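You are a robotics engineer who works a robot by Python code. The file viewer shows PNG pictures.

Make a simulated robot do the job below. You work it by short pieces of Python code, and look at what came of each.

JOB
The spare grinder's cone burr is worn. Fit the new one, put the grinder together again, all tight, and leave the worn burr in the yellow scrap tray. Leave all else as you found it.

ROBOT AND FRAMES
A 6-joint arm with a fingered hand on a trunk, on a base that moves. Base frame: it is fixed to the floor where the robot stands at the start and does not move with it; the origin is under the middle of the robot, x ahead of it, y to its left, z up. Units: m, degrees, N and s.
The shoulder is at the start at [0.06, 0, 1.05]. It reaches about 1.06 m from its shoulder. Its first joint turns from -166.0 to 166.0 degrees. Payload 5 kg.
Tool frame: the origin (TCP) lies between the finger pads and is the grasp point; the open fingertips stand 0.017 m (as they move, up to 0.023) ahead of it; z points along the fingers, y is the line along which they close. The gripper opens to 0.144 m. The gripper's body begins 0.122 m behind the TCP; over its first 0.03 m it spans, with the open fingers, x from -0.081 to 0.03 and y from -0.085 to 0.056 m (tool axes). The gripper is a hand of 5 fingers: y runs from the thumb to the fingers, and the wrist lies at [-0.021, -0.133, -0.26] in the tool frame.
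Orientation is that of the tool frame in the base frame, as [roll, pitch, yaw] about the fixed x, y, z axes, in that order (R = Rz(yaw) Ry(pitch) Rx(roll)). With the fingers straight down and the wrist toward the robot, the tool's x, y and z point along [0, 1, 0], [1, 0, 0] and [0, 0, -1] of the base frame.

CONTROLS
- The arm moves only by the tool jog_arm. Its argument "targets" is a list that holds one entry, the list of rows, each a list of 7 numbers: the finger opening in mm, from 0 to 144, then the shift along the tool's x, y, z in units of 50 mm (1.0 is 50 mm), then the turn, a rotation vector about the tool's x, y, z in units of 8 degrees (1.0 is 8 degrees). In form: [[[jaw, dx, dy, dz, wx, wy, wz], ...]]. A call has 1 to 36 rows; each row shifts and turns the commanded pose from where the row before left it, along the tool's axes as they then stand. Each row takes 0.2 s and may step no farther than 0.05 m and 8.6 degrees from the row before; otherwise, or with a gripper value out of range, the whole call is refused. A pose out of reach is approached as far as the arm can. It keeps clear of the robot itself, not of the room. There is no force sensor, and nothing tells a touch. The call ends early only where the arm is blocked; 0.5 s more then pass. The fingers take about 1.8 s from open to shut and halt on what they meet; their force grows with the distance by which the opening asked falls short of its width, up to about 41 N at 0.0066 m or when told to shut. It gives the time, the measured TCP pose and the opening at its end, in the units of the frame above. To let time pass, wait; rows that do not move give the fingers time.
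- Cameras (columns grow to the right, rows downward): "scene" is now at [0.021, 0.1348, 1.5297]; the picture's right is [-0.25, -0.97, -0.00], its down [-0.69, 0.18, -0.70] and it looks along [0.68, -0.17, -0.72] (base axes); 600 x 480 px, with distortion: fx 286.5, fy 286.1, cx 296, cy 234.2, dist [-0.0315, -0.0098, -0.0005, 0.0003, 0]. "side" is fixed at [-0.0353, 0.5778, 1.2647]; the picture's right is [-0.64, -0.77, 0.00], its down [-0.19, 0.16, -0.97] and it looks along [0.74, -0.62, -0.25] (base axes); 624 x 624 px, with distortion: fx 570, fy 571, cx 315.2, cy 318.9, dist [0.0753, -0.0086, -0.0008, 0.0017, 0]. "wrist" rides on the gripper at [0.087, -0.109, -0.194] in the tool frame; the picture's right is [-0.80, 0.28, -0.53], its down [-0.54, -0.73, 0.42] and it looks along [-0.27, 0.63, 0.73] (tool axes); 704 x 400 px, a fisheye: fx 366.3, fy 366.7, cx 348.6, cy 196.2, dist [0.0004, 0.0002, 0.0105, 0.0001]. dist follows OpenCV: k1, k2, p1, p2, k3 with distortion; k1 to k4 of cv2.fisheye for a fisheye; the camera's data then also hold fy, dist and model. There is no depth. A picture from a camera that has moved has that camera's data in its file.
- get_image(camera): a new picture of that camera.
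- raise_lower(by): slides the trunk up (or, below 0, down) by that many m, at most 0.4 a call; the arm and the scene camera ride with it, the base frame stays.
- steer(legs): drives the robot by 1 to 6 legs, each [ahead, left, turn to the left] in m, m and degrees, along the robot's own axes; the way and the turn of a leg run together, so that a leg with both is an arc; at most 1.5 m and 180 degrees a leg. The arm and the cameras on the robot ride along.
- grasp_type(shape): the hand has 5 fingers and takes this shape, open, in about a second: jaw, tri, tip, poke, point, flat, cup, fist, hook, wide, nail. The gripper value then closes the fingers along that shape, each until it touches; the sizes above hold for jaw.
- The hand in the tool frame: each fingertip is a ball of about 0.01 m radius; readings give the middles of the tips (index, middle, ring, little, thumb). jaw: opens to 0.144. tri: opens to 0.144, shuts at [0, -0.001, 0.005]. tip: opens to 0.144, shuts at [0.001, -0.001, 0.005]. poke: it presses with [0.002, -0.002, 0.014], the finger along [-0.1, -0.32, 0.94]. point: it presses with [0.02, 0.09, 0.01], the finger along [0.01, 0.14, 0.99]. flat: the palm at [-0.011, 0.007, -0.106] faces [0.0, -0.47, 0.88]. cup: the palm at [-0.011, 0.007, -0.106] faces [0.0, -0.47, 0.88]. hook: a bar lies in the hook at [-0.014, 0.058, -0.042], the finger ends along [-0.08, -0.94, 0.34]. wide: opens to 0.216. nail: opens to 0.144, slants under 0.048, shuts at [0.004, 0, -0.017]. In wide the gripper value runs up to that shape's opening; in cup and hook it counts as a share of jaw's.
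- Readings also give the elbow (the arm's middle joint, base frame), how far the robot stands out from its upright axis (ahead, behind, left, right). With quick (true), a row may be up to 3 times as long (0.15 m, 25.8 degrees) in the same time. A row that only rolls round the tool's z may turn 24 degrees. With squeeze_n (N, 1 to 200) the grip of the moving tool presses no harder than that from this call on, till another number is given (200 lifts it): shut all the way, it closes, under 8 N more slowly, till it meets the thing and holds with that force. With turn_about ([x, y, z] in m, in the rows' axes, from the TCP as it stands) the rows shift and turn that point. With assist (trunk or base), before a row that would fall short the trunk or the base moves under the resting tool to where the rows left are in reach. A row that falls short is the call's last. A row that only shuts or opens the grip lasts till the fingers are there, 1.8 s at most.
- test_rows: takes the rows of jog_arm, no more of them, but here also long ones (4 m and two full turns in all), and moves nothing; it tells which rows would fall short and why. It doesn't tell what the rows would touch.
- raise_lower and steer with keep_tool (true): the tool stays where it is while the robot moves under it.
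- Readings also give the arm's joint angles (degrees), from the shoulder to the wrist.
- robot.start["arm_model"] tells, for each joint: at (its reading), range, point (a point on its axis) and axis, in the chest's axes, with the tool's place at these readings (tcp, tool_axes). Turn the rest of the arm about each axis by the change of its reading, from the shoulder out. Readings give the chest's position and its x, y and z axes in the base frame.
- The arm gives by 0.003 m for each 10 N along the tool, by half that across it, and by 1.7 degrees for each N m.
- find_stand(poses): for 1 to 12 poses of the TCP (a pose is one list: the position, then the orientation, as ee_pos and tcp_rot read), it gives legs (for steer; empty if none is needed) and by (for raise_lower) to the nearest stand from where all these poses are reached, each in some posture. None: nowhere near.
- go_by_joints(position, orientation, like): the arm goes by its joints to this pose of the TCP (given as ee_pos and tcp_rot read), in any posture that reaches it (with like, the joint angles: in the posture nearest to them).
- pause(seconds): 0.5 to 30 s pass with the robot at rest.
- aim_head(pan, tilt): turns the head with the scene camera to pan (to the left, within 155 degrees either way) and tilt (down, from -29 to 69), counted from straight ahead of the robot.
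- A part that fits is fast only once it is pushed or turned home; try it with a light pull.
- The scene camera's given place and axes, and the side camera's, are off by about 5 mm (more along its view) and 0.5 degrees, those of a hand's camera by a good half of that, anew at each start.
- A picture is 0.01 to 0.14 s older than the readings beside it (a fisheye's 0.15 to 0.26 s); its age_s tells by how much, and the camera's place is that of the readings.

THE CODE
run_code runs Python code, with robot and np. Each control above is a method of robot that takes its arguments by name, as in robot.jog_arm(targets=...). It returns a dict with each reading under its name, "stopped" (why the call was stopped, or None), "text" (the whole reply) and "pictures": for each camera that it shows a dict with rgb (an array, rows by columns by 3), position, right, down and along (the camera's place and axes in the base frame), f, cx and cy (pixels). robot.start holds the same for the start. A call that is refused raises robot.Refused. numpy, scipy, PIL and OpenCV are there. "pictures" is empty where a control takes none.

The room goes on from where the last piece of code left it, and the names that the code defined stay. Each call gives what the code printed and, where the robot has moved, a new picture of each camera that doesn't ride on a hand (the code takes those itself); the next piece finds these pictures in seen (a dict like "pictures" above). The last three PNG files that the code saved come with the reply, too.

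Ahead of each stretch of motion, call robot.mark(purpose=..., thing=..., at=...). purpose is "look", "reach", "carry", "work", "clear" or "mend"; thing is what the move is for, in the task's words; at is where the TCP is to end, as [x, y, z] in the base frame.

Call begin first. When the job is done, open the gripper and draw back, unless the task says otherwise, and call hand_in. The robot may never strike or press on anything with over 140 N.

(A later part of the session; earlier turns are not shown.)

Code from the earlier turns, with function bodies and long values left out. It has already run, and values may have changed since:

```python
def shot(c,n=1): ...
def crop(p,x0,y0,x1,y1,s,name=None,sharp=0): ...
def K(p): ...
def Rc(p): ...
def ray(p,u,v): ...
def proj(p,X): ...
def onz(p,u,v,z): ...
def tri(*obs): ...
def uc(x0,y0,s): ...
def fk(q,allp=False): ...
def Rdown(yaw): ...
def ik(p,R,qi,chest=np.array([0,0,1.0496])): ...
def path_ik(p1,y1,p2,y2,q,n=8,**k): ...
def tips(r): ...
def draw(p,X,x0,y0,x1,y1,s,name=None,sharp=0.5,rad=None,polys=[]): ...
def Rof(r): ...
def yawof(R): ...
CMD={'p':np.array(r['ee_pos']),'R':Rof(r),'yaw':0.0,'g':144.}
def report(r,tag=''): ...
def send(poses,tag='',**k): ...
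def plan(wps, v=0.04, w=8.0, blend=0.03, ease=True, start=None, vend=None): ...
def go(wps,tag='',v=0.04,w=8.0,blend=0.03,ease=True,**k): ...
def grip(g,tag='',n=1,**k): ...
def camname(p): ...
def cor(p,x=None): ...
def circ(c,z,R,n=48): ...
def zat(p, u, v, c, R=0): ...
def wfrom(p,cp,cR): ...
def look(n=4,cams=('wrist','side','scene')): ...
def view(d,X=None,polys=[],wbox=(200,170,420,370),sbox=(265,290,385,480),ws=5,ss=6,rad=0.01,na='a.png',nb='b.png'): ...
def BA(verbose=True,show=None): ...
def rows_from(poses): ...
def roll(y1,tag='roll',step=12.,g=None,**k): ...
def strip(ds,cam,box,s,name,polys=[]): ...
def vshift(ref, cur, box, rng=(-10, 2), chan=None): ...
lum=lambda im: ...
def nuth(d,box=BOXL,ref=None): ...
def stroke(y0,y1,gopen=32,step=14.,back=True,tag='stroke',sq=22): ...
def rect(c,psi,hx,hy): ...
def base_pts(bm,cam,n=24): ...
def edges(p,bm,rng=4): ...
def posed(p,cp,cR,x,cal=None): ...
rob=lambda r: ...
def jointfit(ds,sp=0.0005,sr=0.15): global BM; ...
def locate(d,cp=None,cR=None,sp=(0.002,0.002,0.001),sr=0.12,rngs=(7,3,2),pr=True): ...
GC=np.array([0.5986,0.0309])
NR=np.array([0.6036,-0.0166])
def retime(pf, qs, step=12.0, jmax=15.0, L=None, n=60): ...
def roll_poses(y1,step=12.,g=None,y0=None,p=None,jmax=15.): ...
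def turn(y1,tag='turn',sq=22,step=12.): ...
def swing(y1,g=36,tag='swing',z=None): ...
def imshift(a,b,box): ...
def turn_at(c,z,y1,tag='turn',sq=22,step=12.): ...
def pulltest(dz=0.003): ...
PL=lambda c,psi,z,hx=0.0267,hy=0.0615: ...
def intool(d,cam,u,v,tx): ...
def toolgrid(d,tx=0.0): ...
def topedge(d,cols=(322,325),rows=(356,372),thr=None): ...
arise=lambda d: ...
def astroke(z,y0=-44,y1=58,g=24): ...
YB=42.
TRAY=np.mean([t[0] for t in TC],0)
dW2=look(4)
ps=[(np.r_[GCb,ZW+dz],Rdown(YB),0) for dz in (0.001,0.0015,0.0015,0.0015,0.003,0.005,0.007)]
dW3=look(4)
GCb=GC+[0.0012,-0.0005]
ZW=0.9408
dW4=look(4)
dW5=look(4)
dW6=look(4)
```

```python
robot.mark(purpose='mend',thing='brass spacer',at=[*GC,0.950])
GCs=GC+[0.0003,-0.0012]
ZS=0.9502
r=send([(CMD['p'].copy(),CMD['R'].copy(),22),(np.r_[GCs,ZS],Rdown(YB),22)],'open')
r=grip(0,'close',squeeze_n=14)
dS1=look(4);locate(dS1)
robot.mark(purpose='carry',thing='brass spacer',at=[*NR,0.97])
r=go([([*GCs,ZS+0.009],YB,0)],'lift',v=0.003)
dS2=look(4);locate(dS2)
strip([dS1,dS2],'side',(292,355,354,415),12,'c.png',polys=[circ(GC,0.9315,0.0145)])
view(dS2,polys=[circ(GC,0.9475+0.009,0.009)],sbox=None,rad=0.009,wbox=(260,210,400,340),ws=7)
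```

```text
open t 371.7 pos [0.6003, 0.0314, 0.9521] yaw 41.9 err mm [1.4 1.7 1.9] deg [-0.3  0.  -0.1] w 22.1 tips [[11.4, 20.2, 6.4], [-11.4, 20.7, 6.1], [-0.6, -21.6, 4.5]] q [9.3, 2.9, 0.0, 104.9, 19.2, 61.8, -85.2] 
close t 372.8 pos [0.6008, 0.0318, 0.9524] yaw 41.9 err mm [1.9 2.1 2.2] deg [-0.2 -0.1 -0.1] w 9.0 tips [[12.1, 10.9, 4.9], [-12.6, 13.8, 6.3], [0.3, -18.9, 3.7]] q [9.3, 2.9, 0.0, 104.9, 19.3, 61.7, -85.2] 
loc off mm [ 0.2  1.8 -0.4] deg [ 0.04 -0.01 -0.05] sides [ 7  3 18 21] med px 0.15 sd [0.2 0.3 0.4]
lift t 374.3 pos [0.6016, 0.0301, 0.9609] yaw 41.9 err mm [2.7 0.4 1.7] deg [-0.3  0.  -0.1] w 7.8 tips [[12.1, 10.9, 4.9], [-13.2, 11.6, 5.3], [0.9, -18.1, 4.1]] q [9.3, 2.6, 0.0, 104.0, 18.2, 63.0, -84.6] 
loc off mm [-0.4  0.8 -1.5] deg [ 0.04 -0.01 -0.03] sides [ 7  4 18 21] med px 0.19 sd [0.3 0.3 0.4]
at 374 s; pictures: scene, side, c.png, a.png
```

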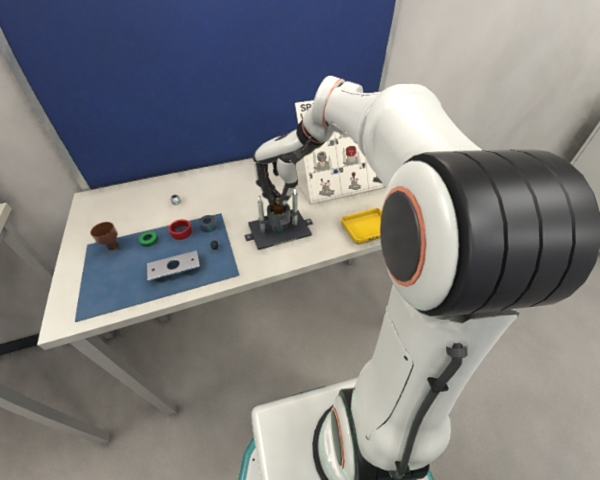

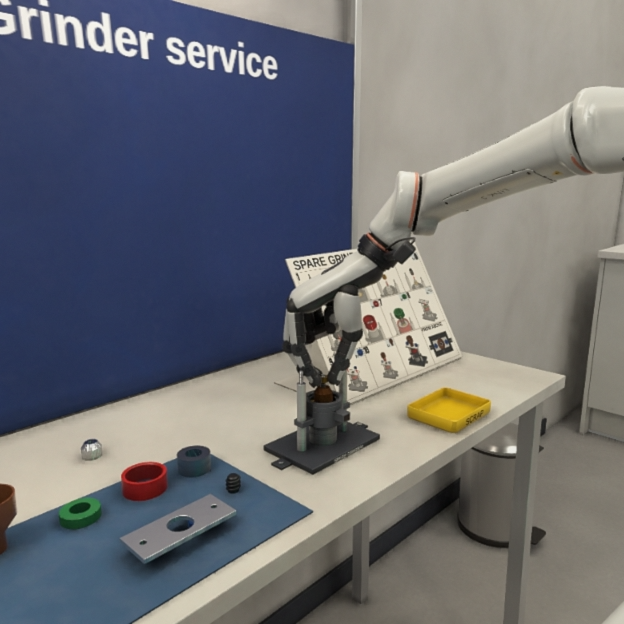

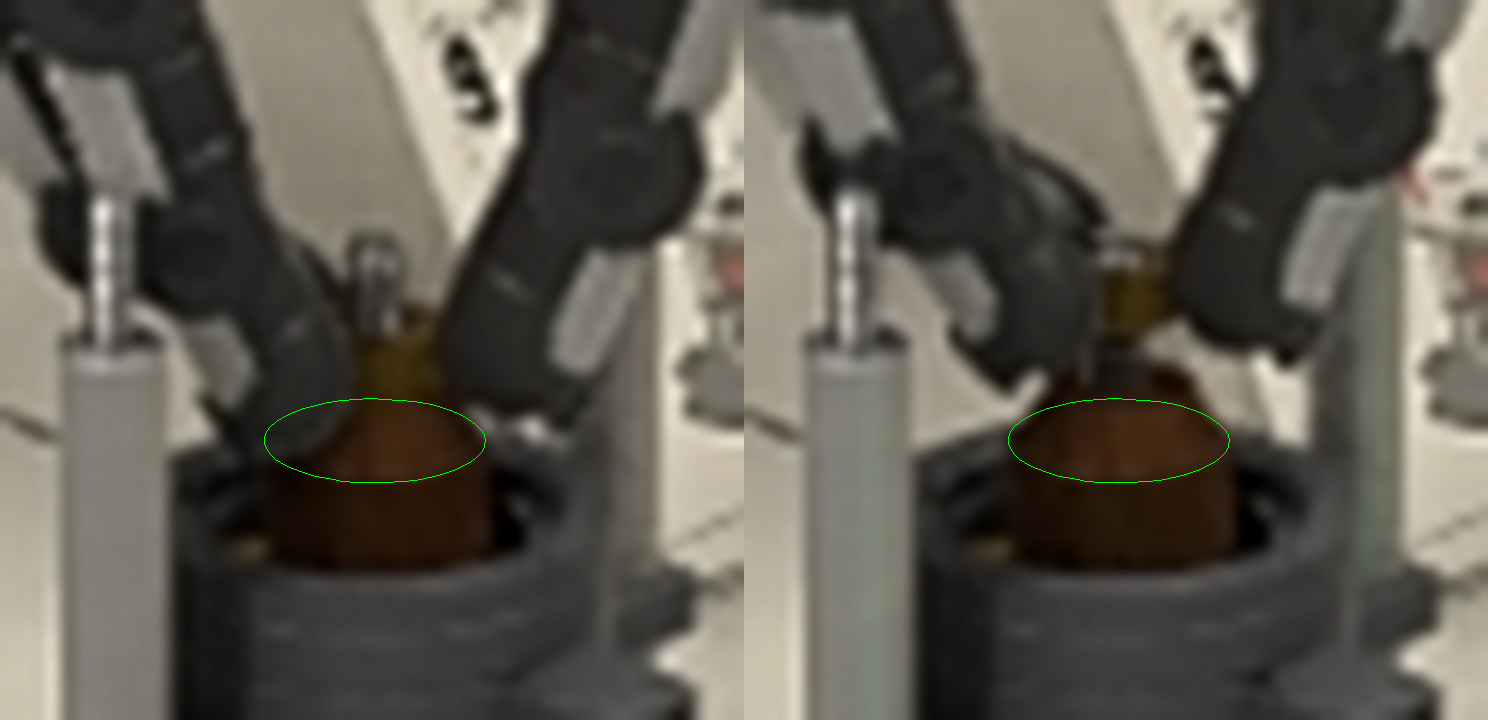

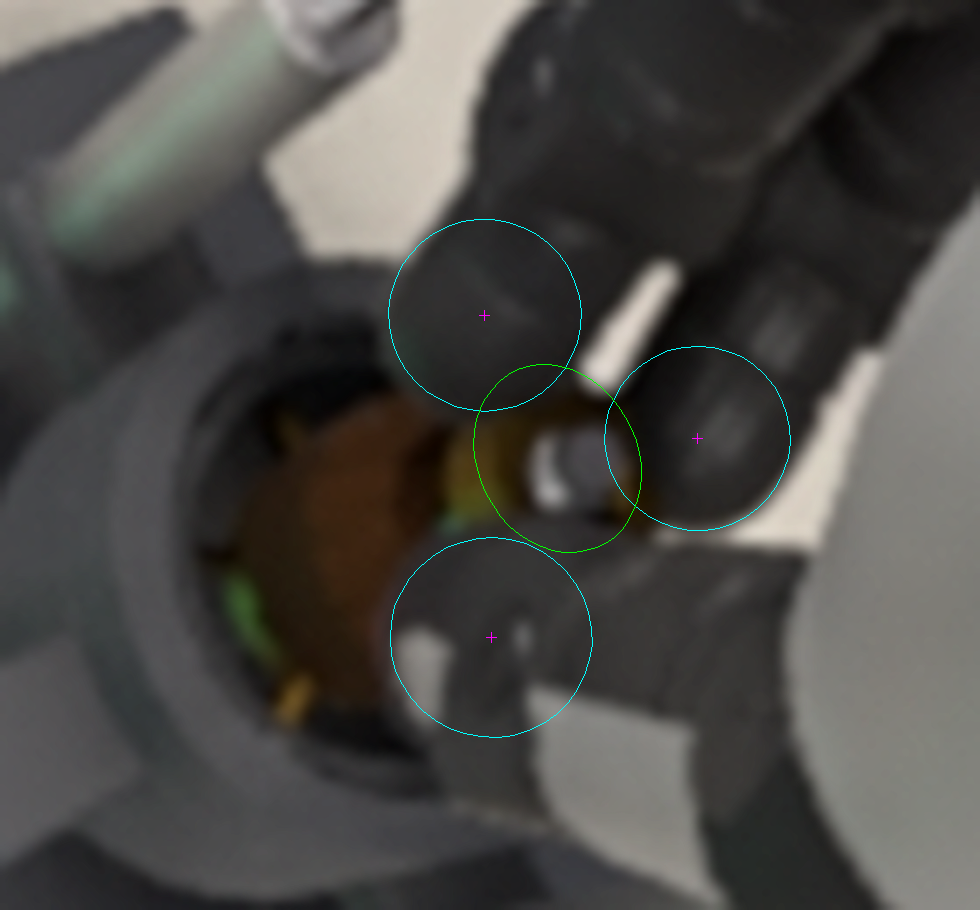

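```python
tgt=NR+[0.0008,0.0]
p1,_=plan([([*GCs,0.974],YB,0)],v=0.005,ease=False)
p2,_=plan([([*GCs,1.003],YB,0),([*tgt,1.003],YB,0),([*tgt,0.993],YB,0)],start=(np.r_[GCs,0.974],YB,0),v=0.012,blend=0.008)
r=send(p1+p2,'carry')
dS3=look(6);x=locate(dS3)
view(dS3,polys=[circ(tgt,0.993-0.0025,0.009),circ(tgt,0.993-0.0025,0.0045),circ(NR,0.978,0.003),circ(NR,0.9587,0.007)],sbox=(312,335,372,390),ss=16,rad=0.009,wbox=(290,230,390,320),ws=10)
```

```text
carry t 377.1 pos [0.6061, -0.0178, 0.9945] yaw 41.9 err mm [ 1.7 -1.2  1.5] deg [-0.1  0.  -0.1] w 7.3 tips [[12.1, 10.9, 4.9], [-12.0, 11.7, 6.2], [-0.3, -18.2, 3.9]] q [14.8, 4.2, 0.0, 97.4, 15.0, 71.7, -89.2] 
loc off mm [-0.2  0.9  0.3] deg [ 0.02 -0.03 -0.06] sides [12  9 13 24] med px 0.17 sd [0.3 0.3 0.4]
at 377 s; pictures: scene, side, a.png, b.png
```

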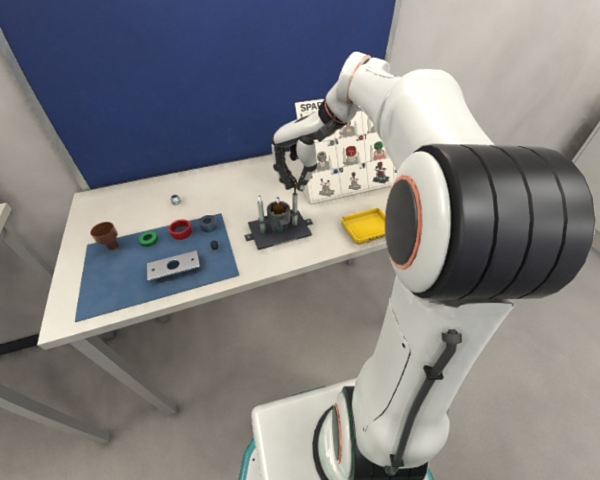

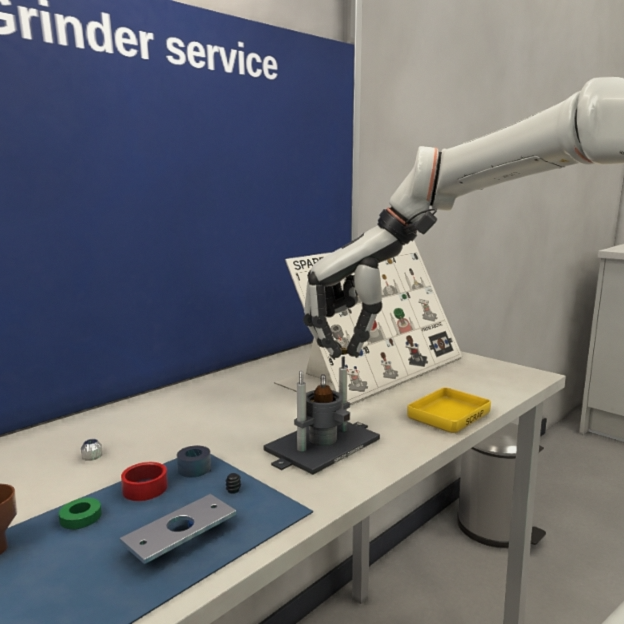

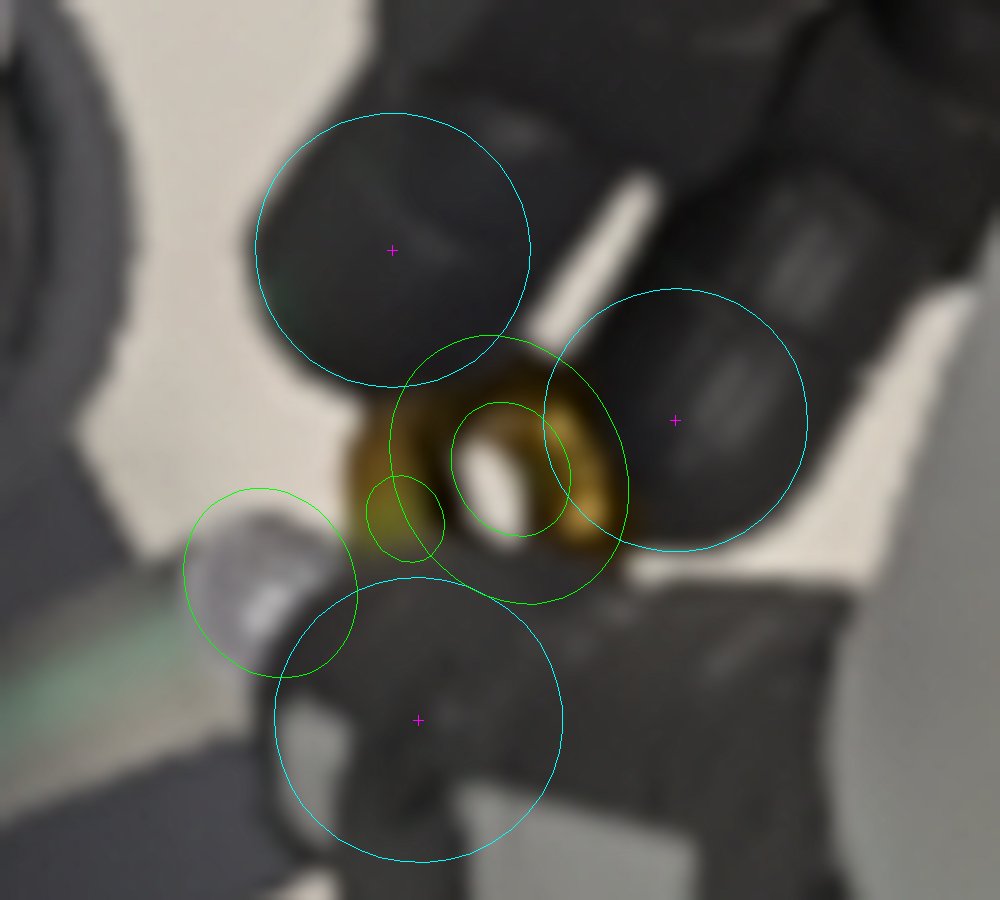

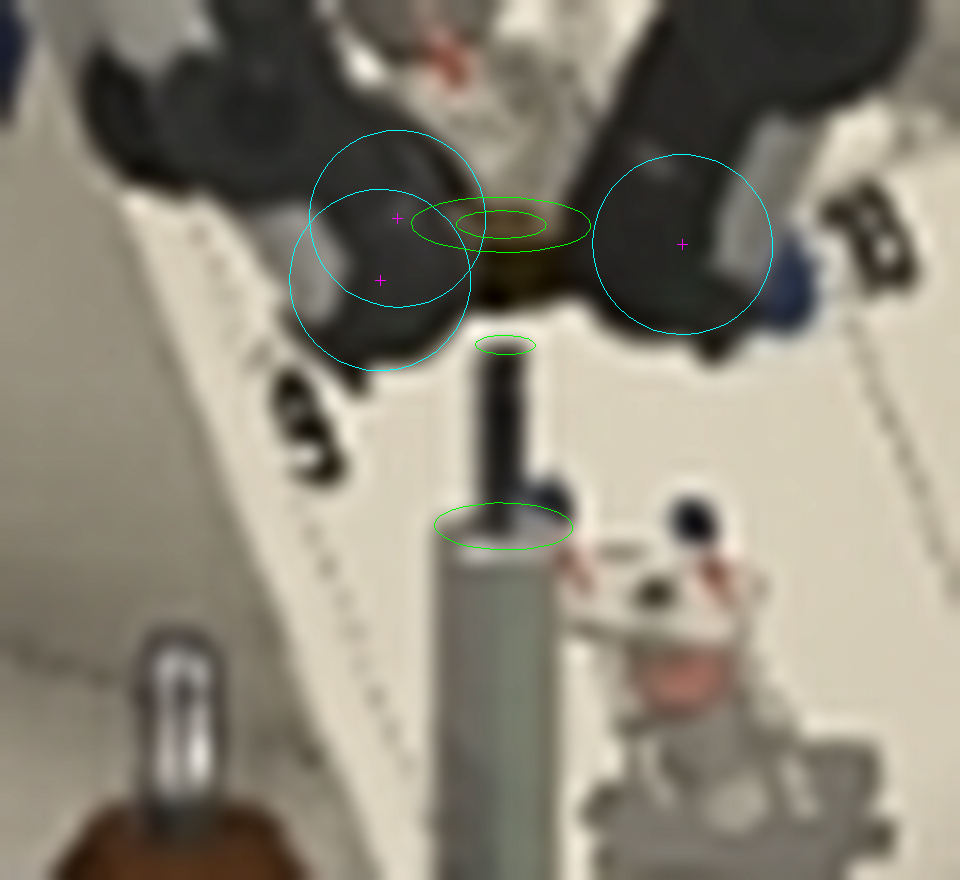

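```python
tgt=NR+[0.0002,0.0]
r=go([([*tgt,0.99],YB,0),([*tgt,0.9695],YB,0)],'set',v=0.004,blend=0.001)
dS4=look(3)
robot.mark(purpose='clear',thing='brass spacer',at=[*GC,1.005])
r=grip(22,'open')
dS5=look(4)
r=go([([*tgt,1.005],YB,26),([*GC,1.005],YB,40)],'up',v=0.015,blend=0.012)
robot.mark(purpose='reach',thing='worn burr',at=[*GC,0.93])
r=robot.grasp_type(shape='nail');report(r,'nail');print(r['fingertips'])
dS6=look(6)
strip([dS4,dS5,dS6],'side',(322,340,366,390),10,'c.png')
draw(cor(dS6['side']),dS6['tips'][[0,4]],250,290,400,400,8,'b.png',rad=0.009)
```

```text
set t 378.9 pos [0.6057, -0.0167, 0.9719] yaw 41.9 err mm [ 1.9 -0.1  2.4] deg [-0.2  0.1 -0.1] w 7.3 tips [[12.1, 10.9, 4.9], [-12.0, 11.7, 6.2], [-0.3, -18.2, 3.9]] q [14.9, 4.6, 0.0, 100.1, 17.1, 68.7, -90.4] 
open t 380.4 pos [0.6044, -0.0171, 0.9706] yaw 41.9 err mm [ 0.6 -0.5  1.1] deg [-0.3  0.  -0.1] w 22.5 tips [[13.4, 20.7, 4.6], [-11.4, 21.1, 5.1], [0.3, -21.4, 3.7]] q [14.8, 4.6, 0.0, 100.2, 17.2, 68.5, -90.3] 
up t 382.4 pos [0.6003, 0.03, 1.0082] yaw 41.9 err mm [ 1.7 -0.9  3.2] deg [-0.3  0.  -0.1] w 39.9 tips [[13.4, 30.7, 5.2], [-12.7, 30.2, 6.3], [-1.3, -30.8, 3.7]] q [9.3, 1.4, 0.0, 98.8, 13.7, 69.4, -82.4] 
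nail t 383.3 pos [0.6005, 0.03, 1.008] yaw 41.9 err mm [ 1.9 -0.9  3. ] deg [-0.3  0.  -0.1] w 136.9 tips [[0.8, 80.0, 3.8], [-13.5, -4.8, -65.5], [0.4, -81.9, 3.3]] q [9.4, 1.4, 0.0, 98.8, 13.8, 69.4, -82.5] 
[[0.0008, 0.08, 0.0038], [-0.0135, -0.0048, -0.0655], [-0.0347, -0.0101, -0.0794], [-0.0523, -0.0121, -0.0874], [0.0004, -0.0819, 0.0033]]
at 396 s; pictures: scene, side, c.png, b.png
```

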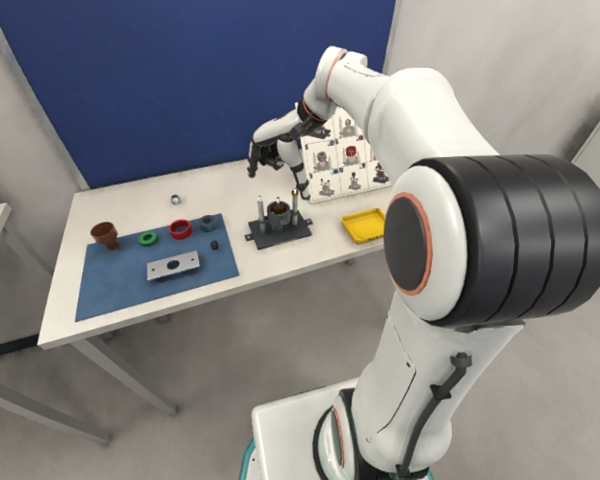

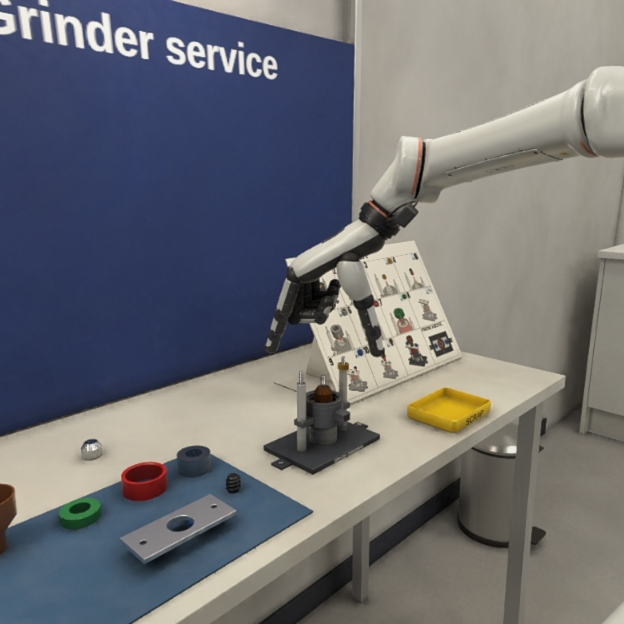

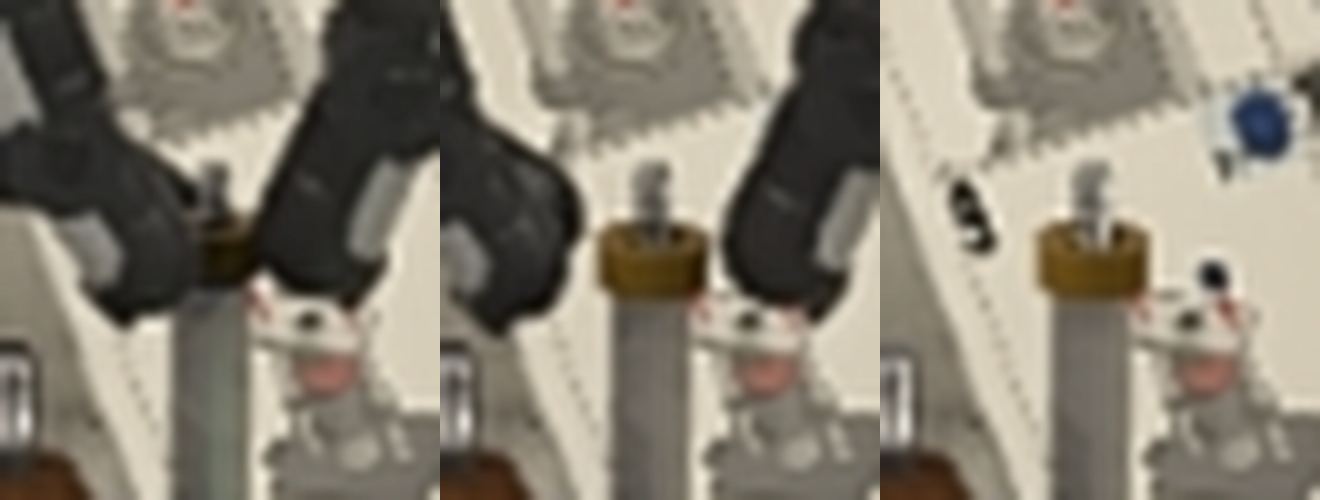

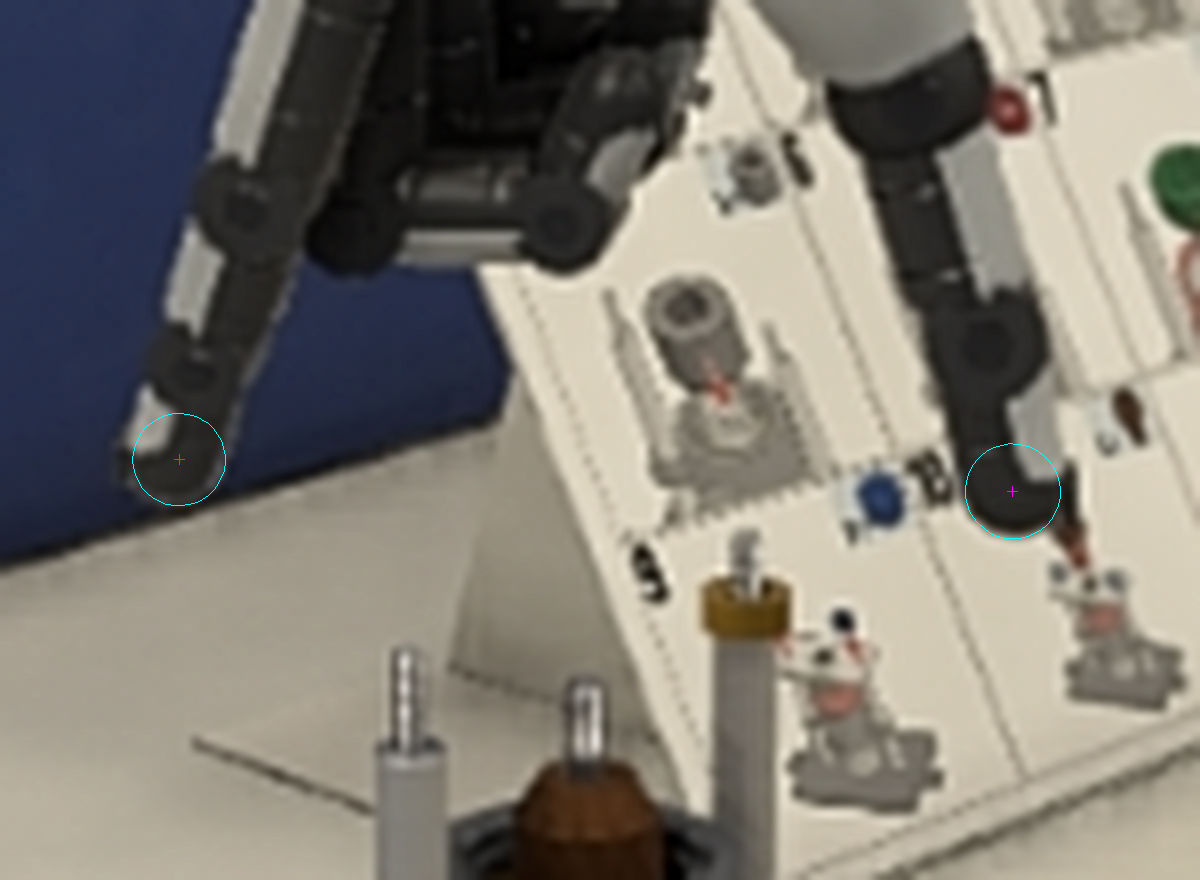

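```python
CMD['g']=144.
r=send([(np.r_[GC,1.005],Rdown(YB),34)],'narrow',squeeze_n=25)
r=go([([*GC,0.975],YB,34)],'down',v=0.012)
dW7=look(6);locate(dW7);print(r['fingertips'])
draw(cor(dW7['side']),dW7['tips'][[0,4]],275,325,370,415,13,'b.png',polys=toolgrid(dW7,0.0),rad=0.009)
draw(cor(dW7['side']),None,275,325,370,415,13,'c.png')
view(dW7,X=dW7['tips'][[0,4]],polys=[circ(GC,0.9315,0.0145)],sbox=None,rad=0.009,wbox=(240,200,400,360),ws=6)
```

```text
narrow t 399.7 pos [0.6005, 0.03, 1.0079] yaw 41.9 err mm [ 1.9 -0.9  2.9] deg [-0.3  0.  -0.1] w 38.0 tips [[3.7, 27.5, -15.6], [-12.6, -4.6, -67.2], [1.8, -32.5, -18.3]] q [9.4, 1.4, 0.0, 98.8, 13.8, 69.5, -82.5] 
down t 400.8 pos [0.599, 0.0302, 0.9775] yaw 41.9 err mm [ 0.4 -0.7  2.5] deg [-0.2  0.1 -0.1] w 33.1 tips [[3.2, 26.6, -15.7], [-12.6, -4.6, -67.2], [3.5, -28.5, -18.3]] q [9.3, 2.0, 0.0, 102.4, 16.6, 65.2, -83.7] 
loc off mm [-1.7  0.3  0.1] deg [ 0.02  0.01 -0.06] sides [ 2  4 18 21] med px 0.22 sd [0.3 0.4 0.7]
[[0.0032, 0.0266, -0.0157], [-0.0126, -0.0046, -0.0672], [-0.0347, -0.0101, -0.0794], [-0.0523, -0.0121, -0.0874], [0.0035, -0.0285, -0.0183]]
at 401 s; pictures: scene, side, b.png, c.png, a.png
```

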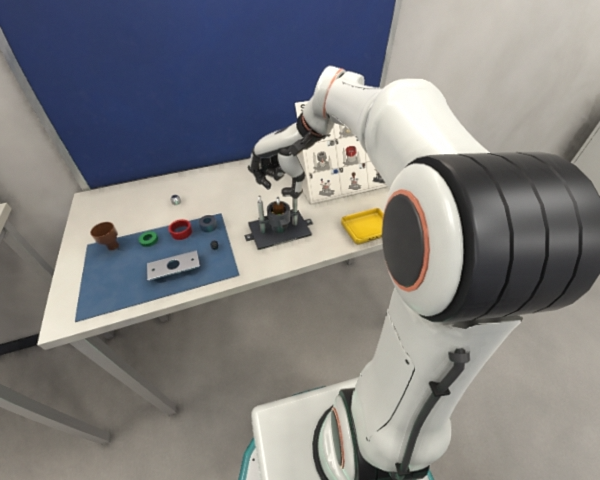

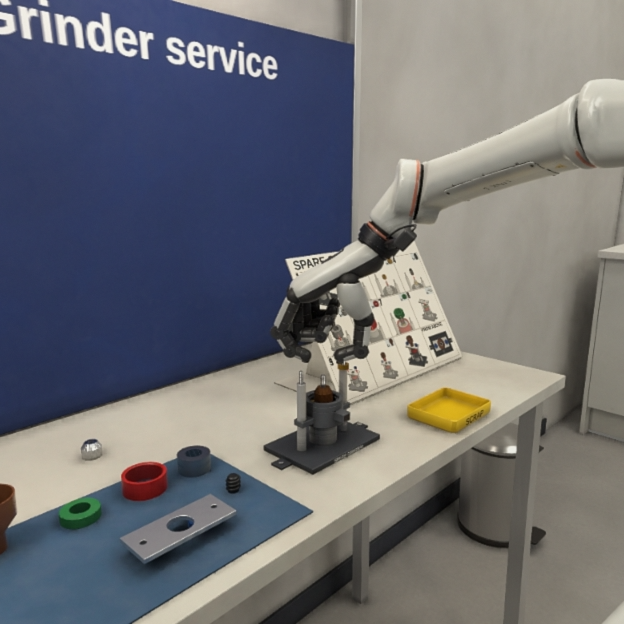

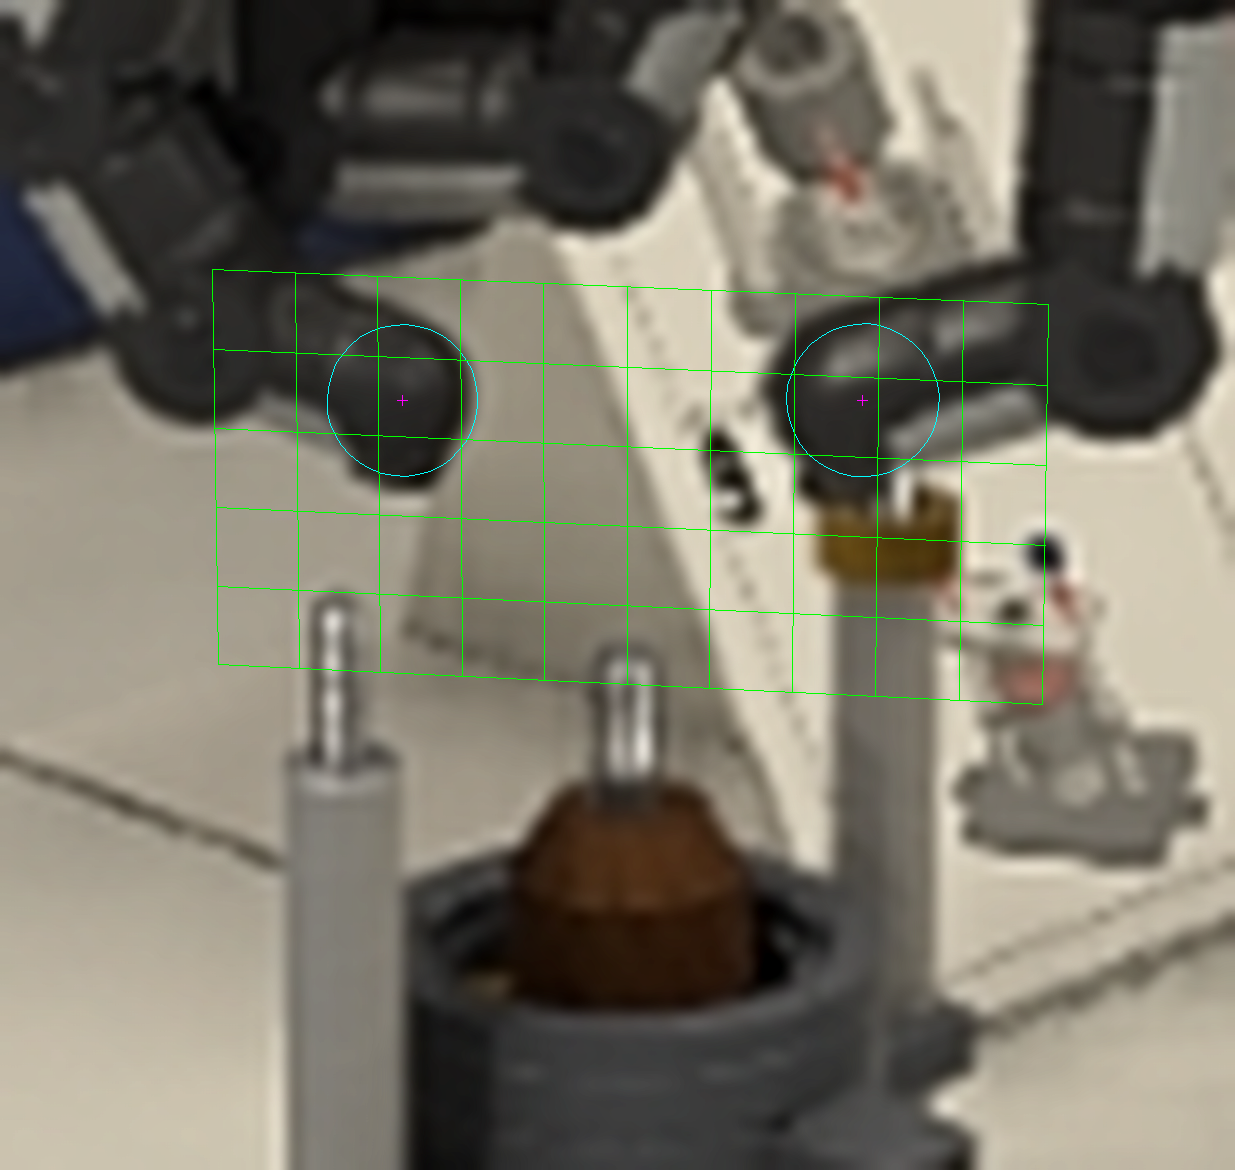

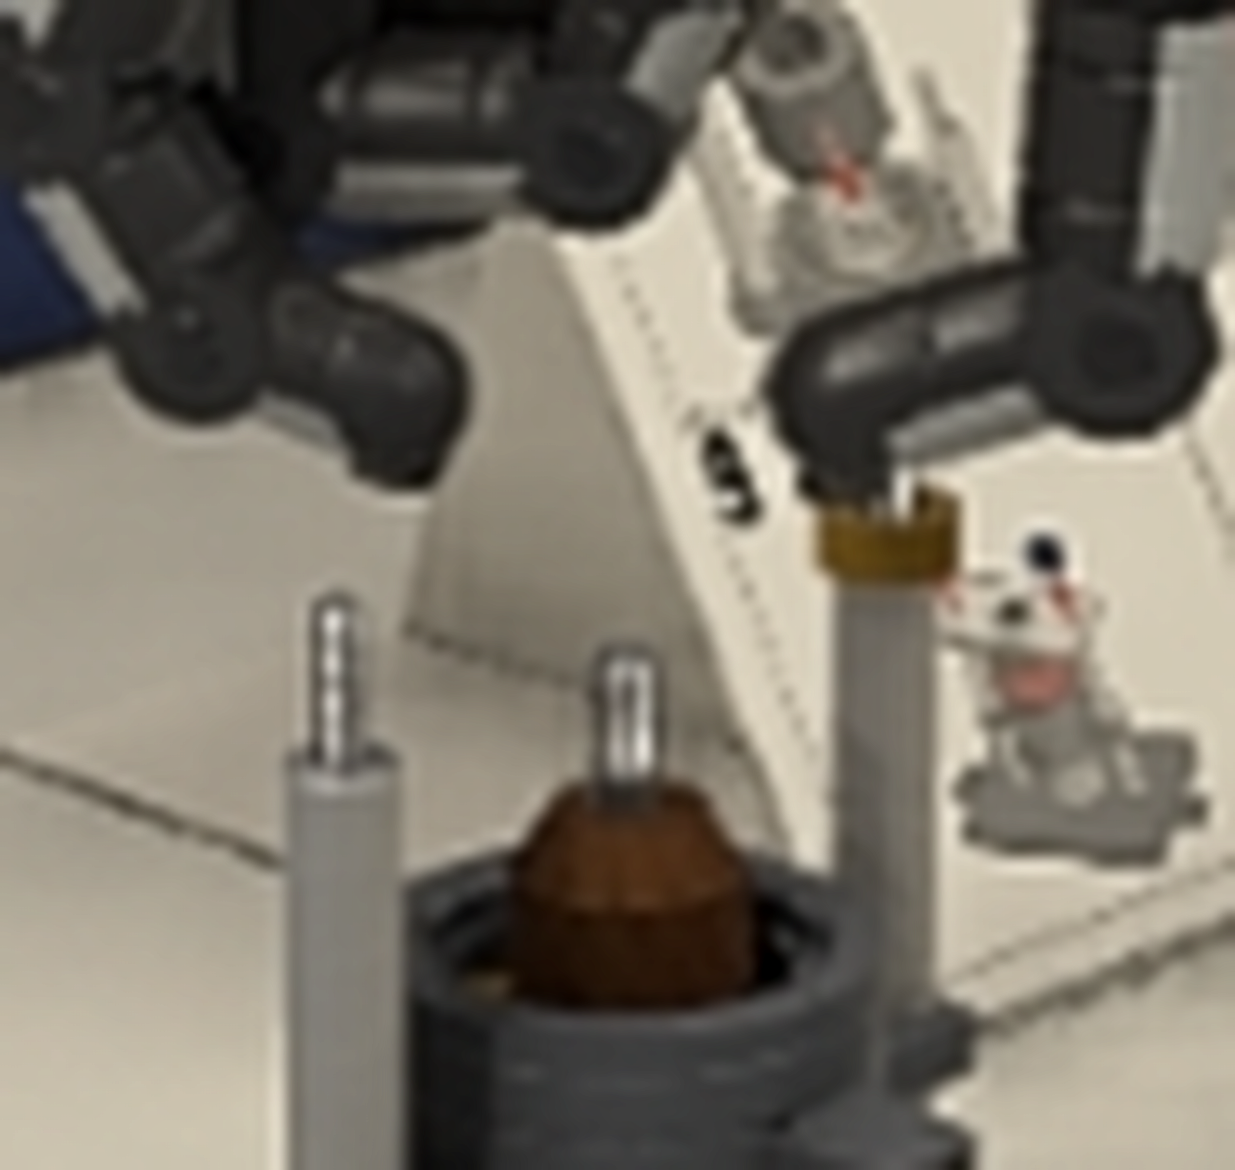

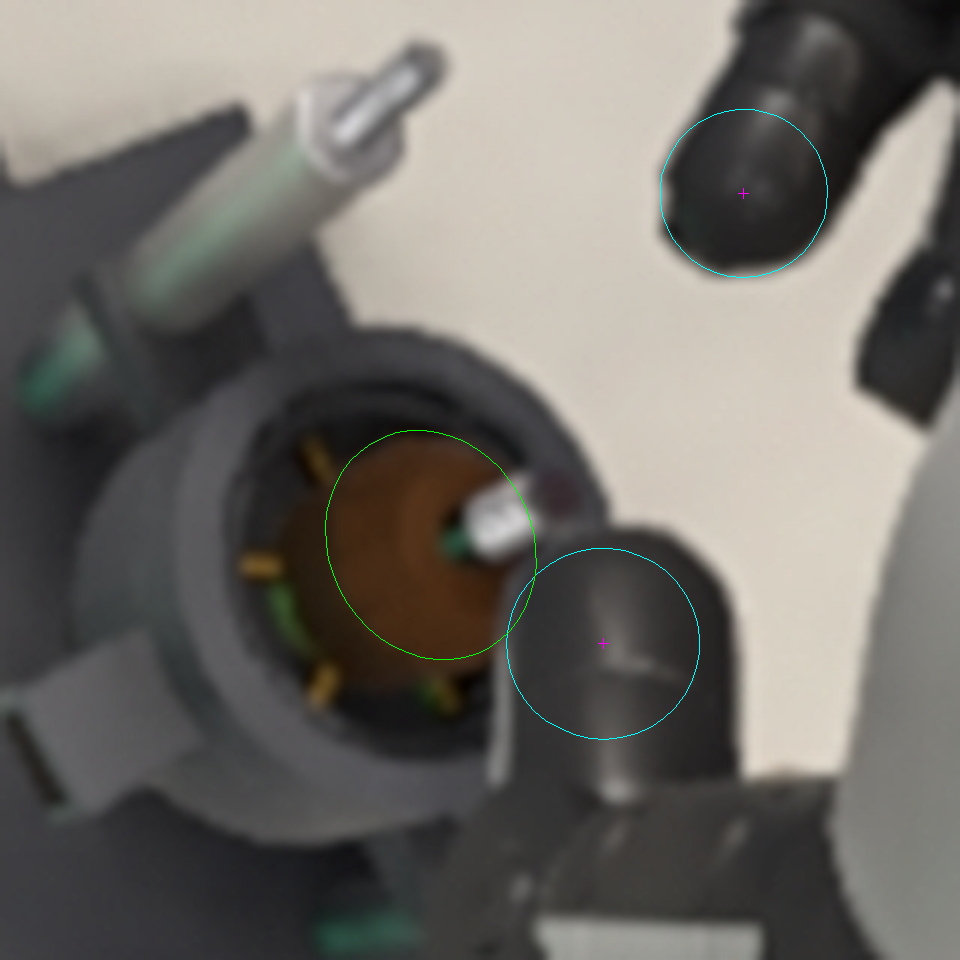

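```python
r=robot.grasp_type(shape='tip');CMD['g']=144.;report(r,'tip')
r=send([(np.r_[GC,0.975],Rdown(YB),27)],'narrow',squeeze_n=25)
r=go([([*GC+[0.0012,-0.0004],0.955],YB,27)],'down',v=0.01)
dW8=look(6);locate(dW8);print(r['fingertips'])
draw(cor(dW8['side']),dW8['tips'][[0,4]],285,340,365,415,15,'b.png',polys=toolgrid(dW8,0.0),rad=0.009)
view(dW8,X=dW8['tips'][[0,4]],polys=[circ(GC,0.9315,0.0145),circ(GC,0.9228,0.0245)],sbox=None,rad=0.009,wbox=(240,200,400,360),ws=6)
```

```text
tip t 401.7 pos [0.599, 0.0302, 0.9776] yaw 41.9 err mm [ 0.4 -0.7  2.6] deg [-0.3  0.  -0.1] w 141.6 tips [[0.1, 82.3, 4.7], [-12.6, -4.6, -67.2], [0.0, -82.1, 2.7]] q [9.3, 1.9, 0.0, 102.4, 16.6, 65.2, -83.7] 
narrow t 404.2 pos [0.599, 0.0302, 0.9776] yaw 41.9 err mm [ 0.4 -0.7  2.6] deg [-0.3  0.  -0.1] w 25.0 tips [[0.5, 23.7, 6.3], [-12.6, -4.2, -67.3], [0.3, -25.0, 4.2]] q [9.3, 1.9, 0.0, 102.4, 16.6, 65.2, -83.7] 
down t 405.0 pos [0.6024, 0.0301, 0.9576] yaw 41.9 err mm [ 2.6 -0.4  2.6] deg [-0.2  0.1 -0.1] w 24.7 tips [[0.5, 23.7, 6.3], [-12.6, -4.2, -67.3], [0.3, -25.0, 4.2]] q [9.3, 2.9, 0.0, 104.1, 18.5, 62.6, -84.8] 
loc off mm [-1.   0.6  3. ] deg [ 0.04 -0.03 -0.09] sides [ 6  4 18 21] med px 0.23 sd [0.3 0.3 0.4]
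[[0.0005, 0.0237, 0.0063], [-0.0126, -0.0042, -0.0673], [-0.0356, -0.0098, -0.0789], [-0.0508, -0.0118, -0.0883], [0.0003, -0.025, 0.0042]]
at 405 s; pictures: scene, side, b.png, a.png
```

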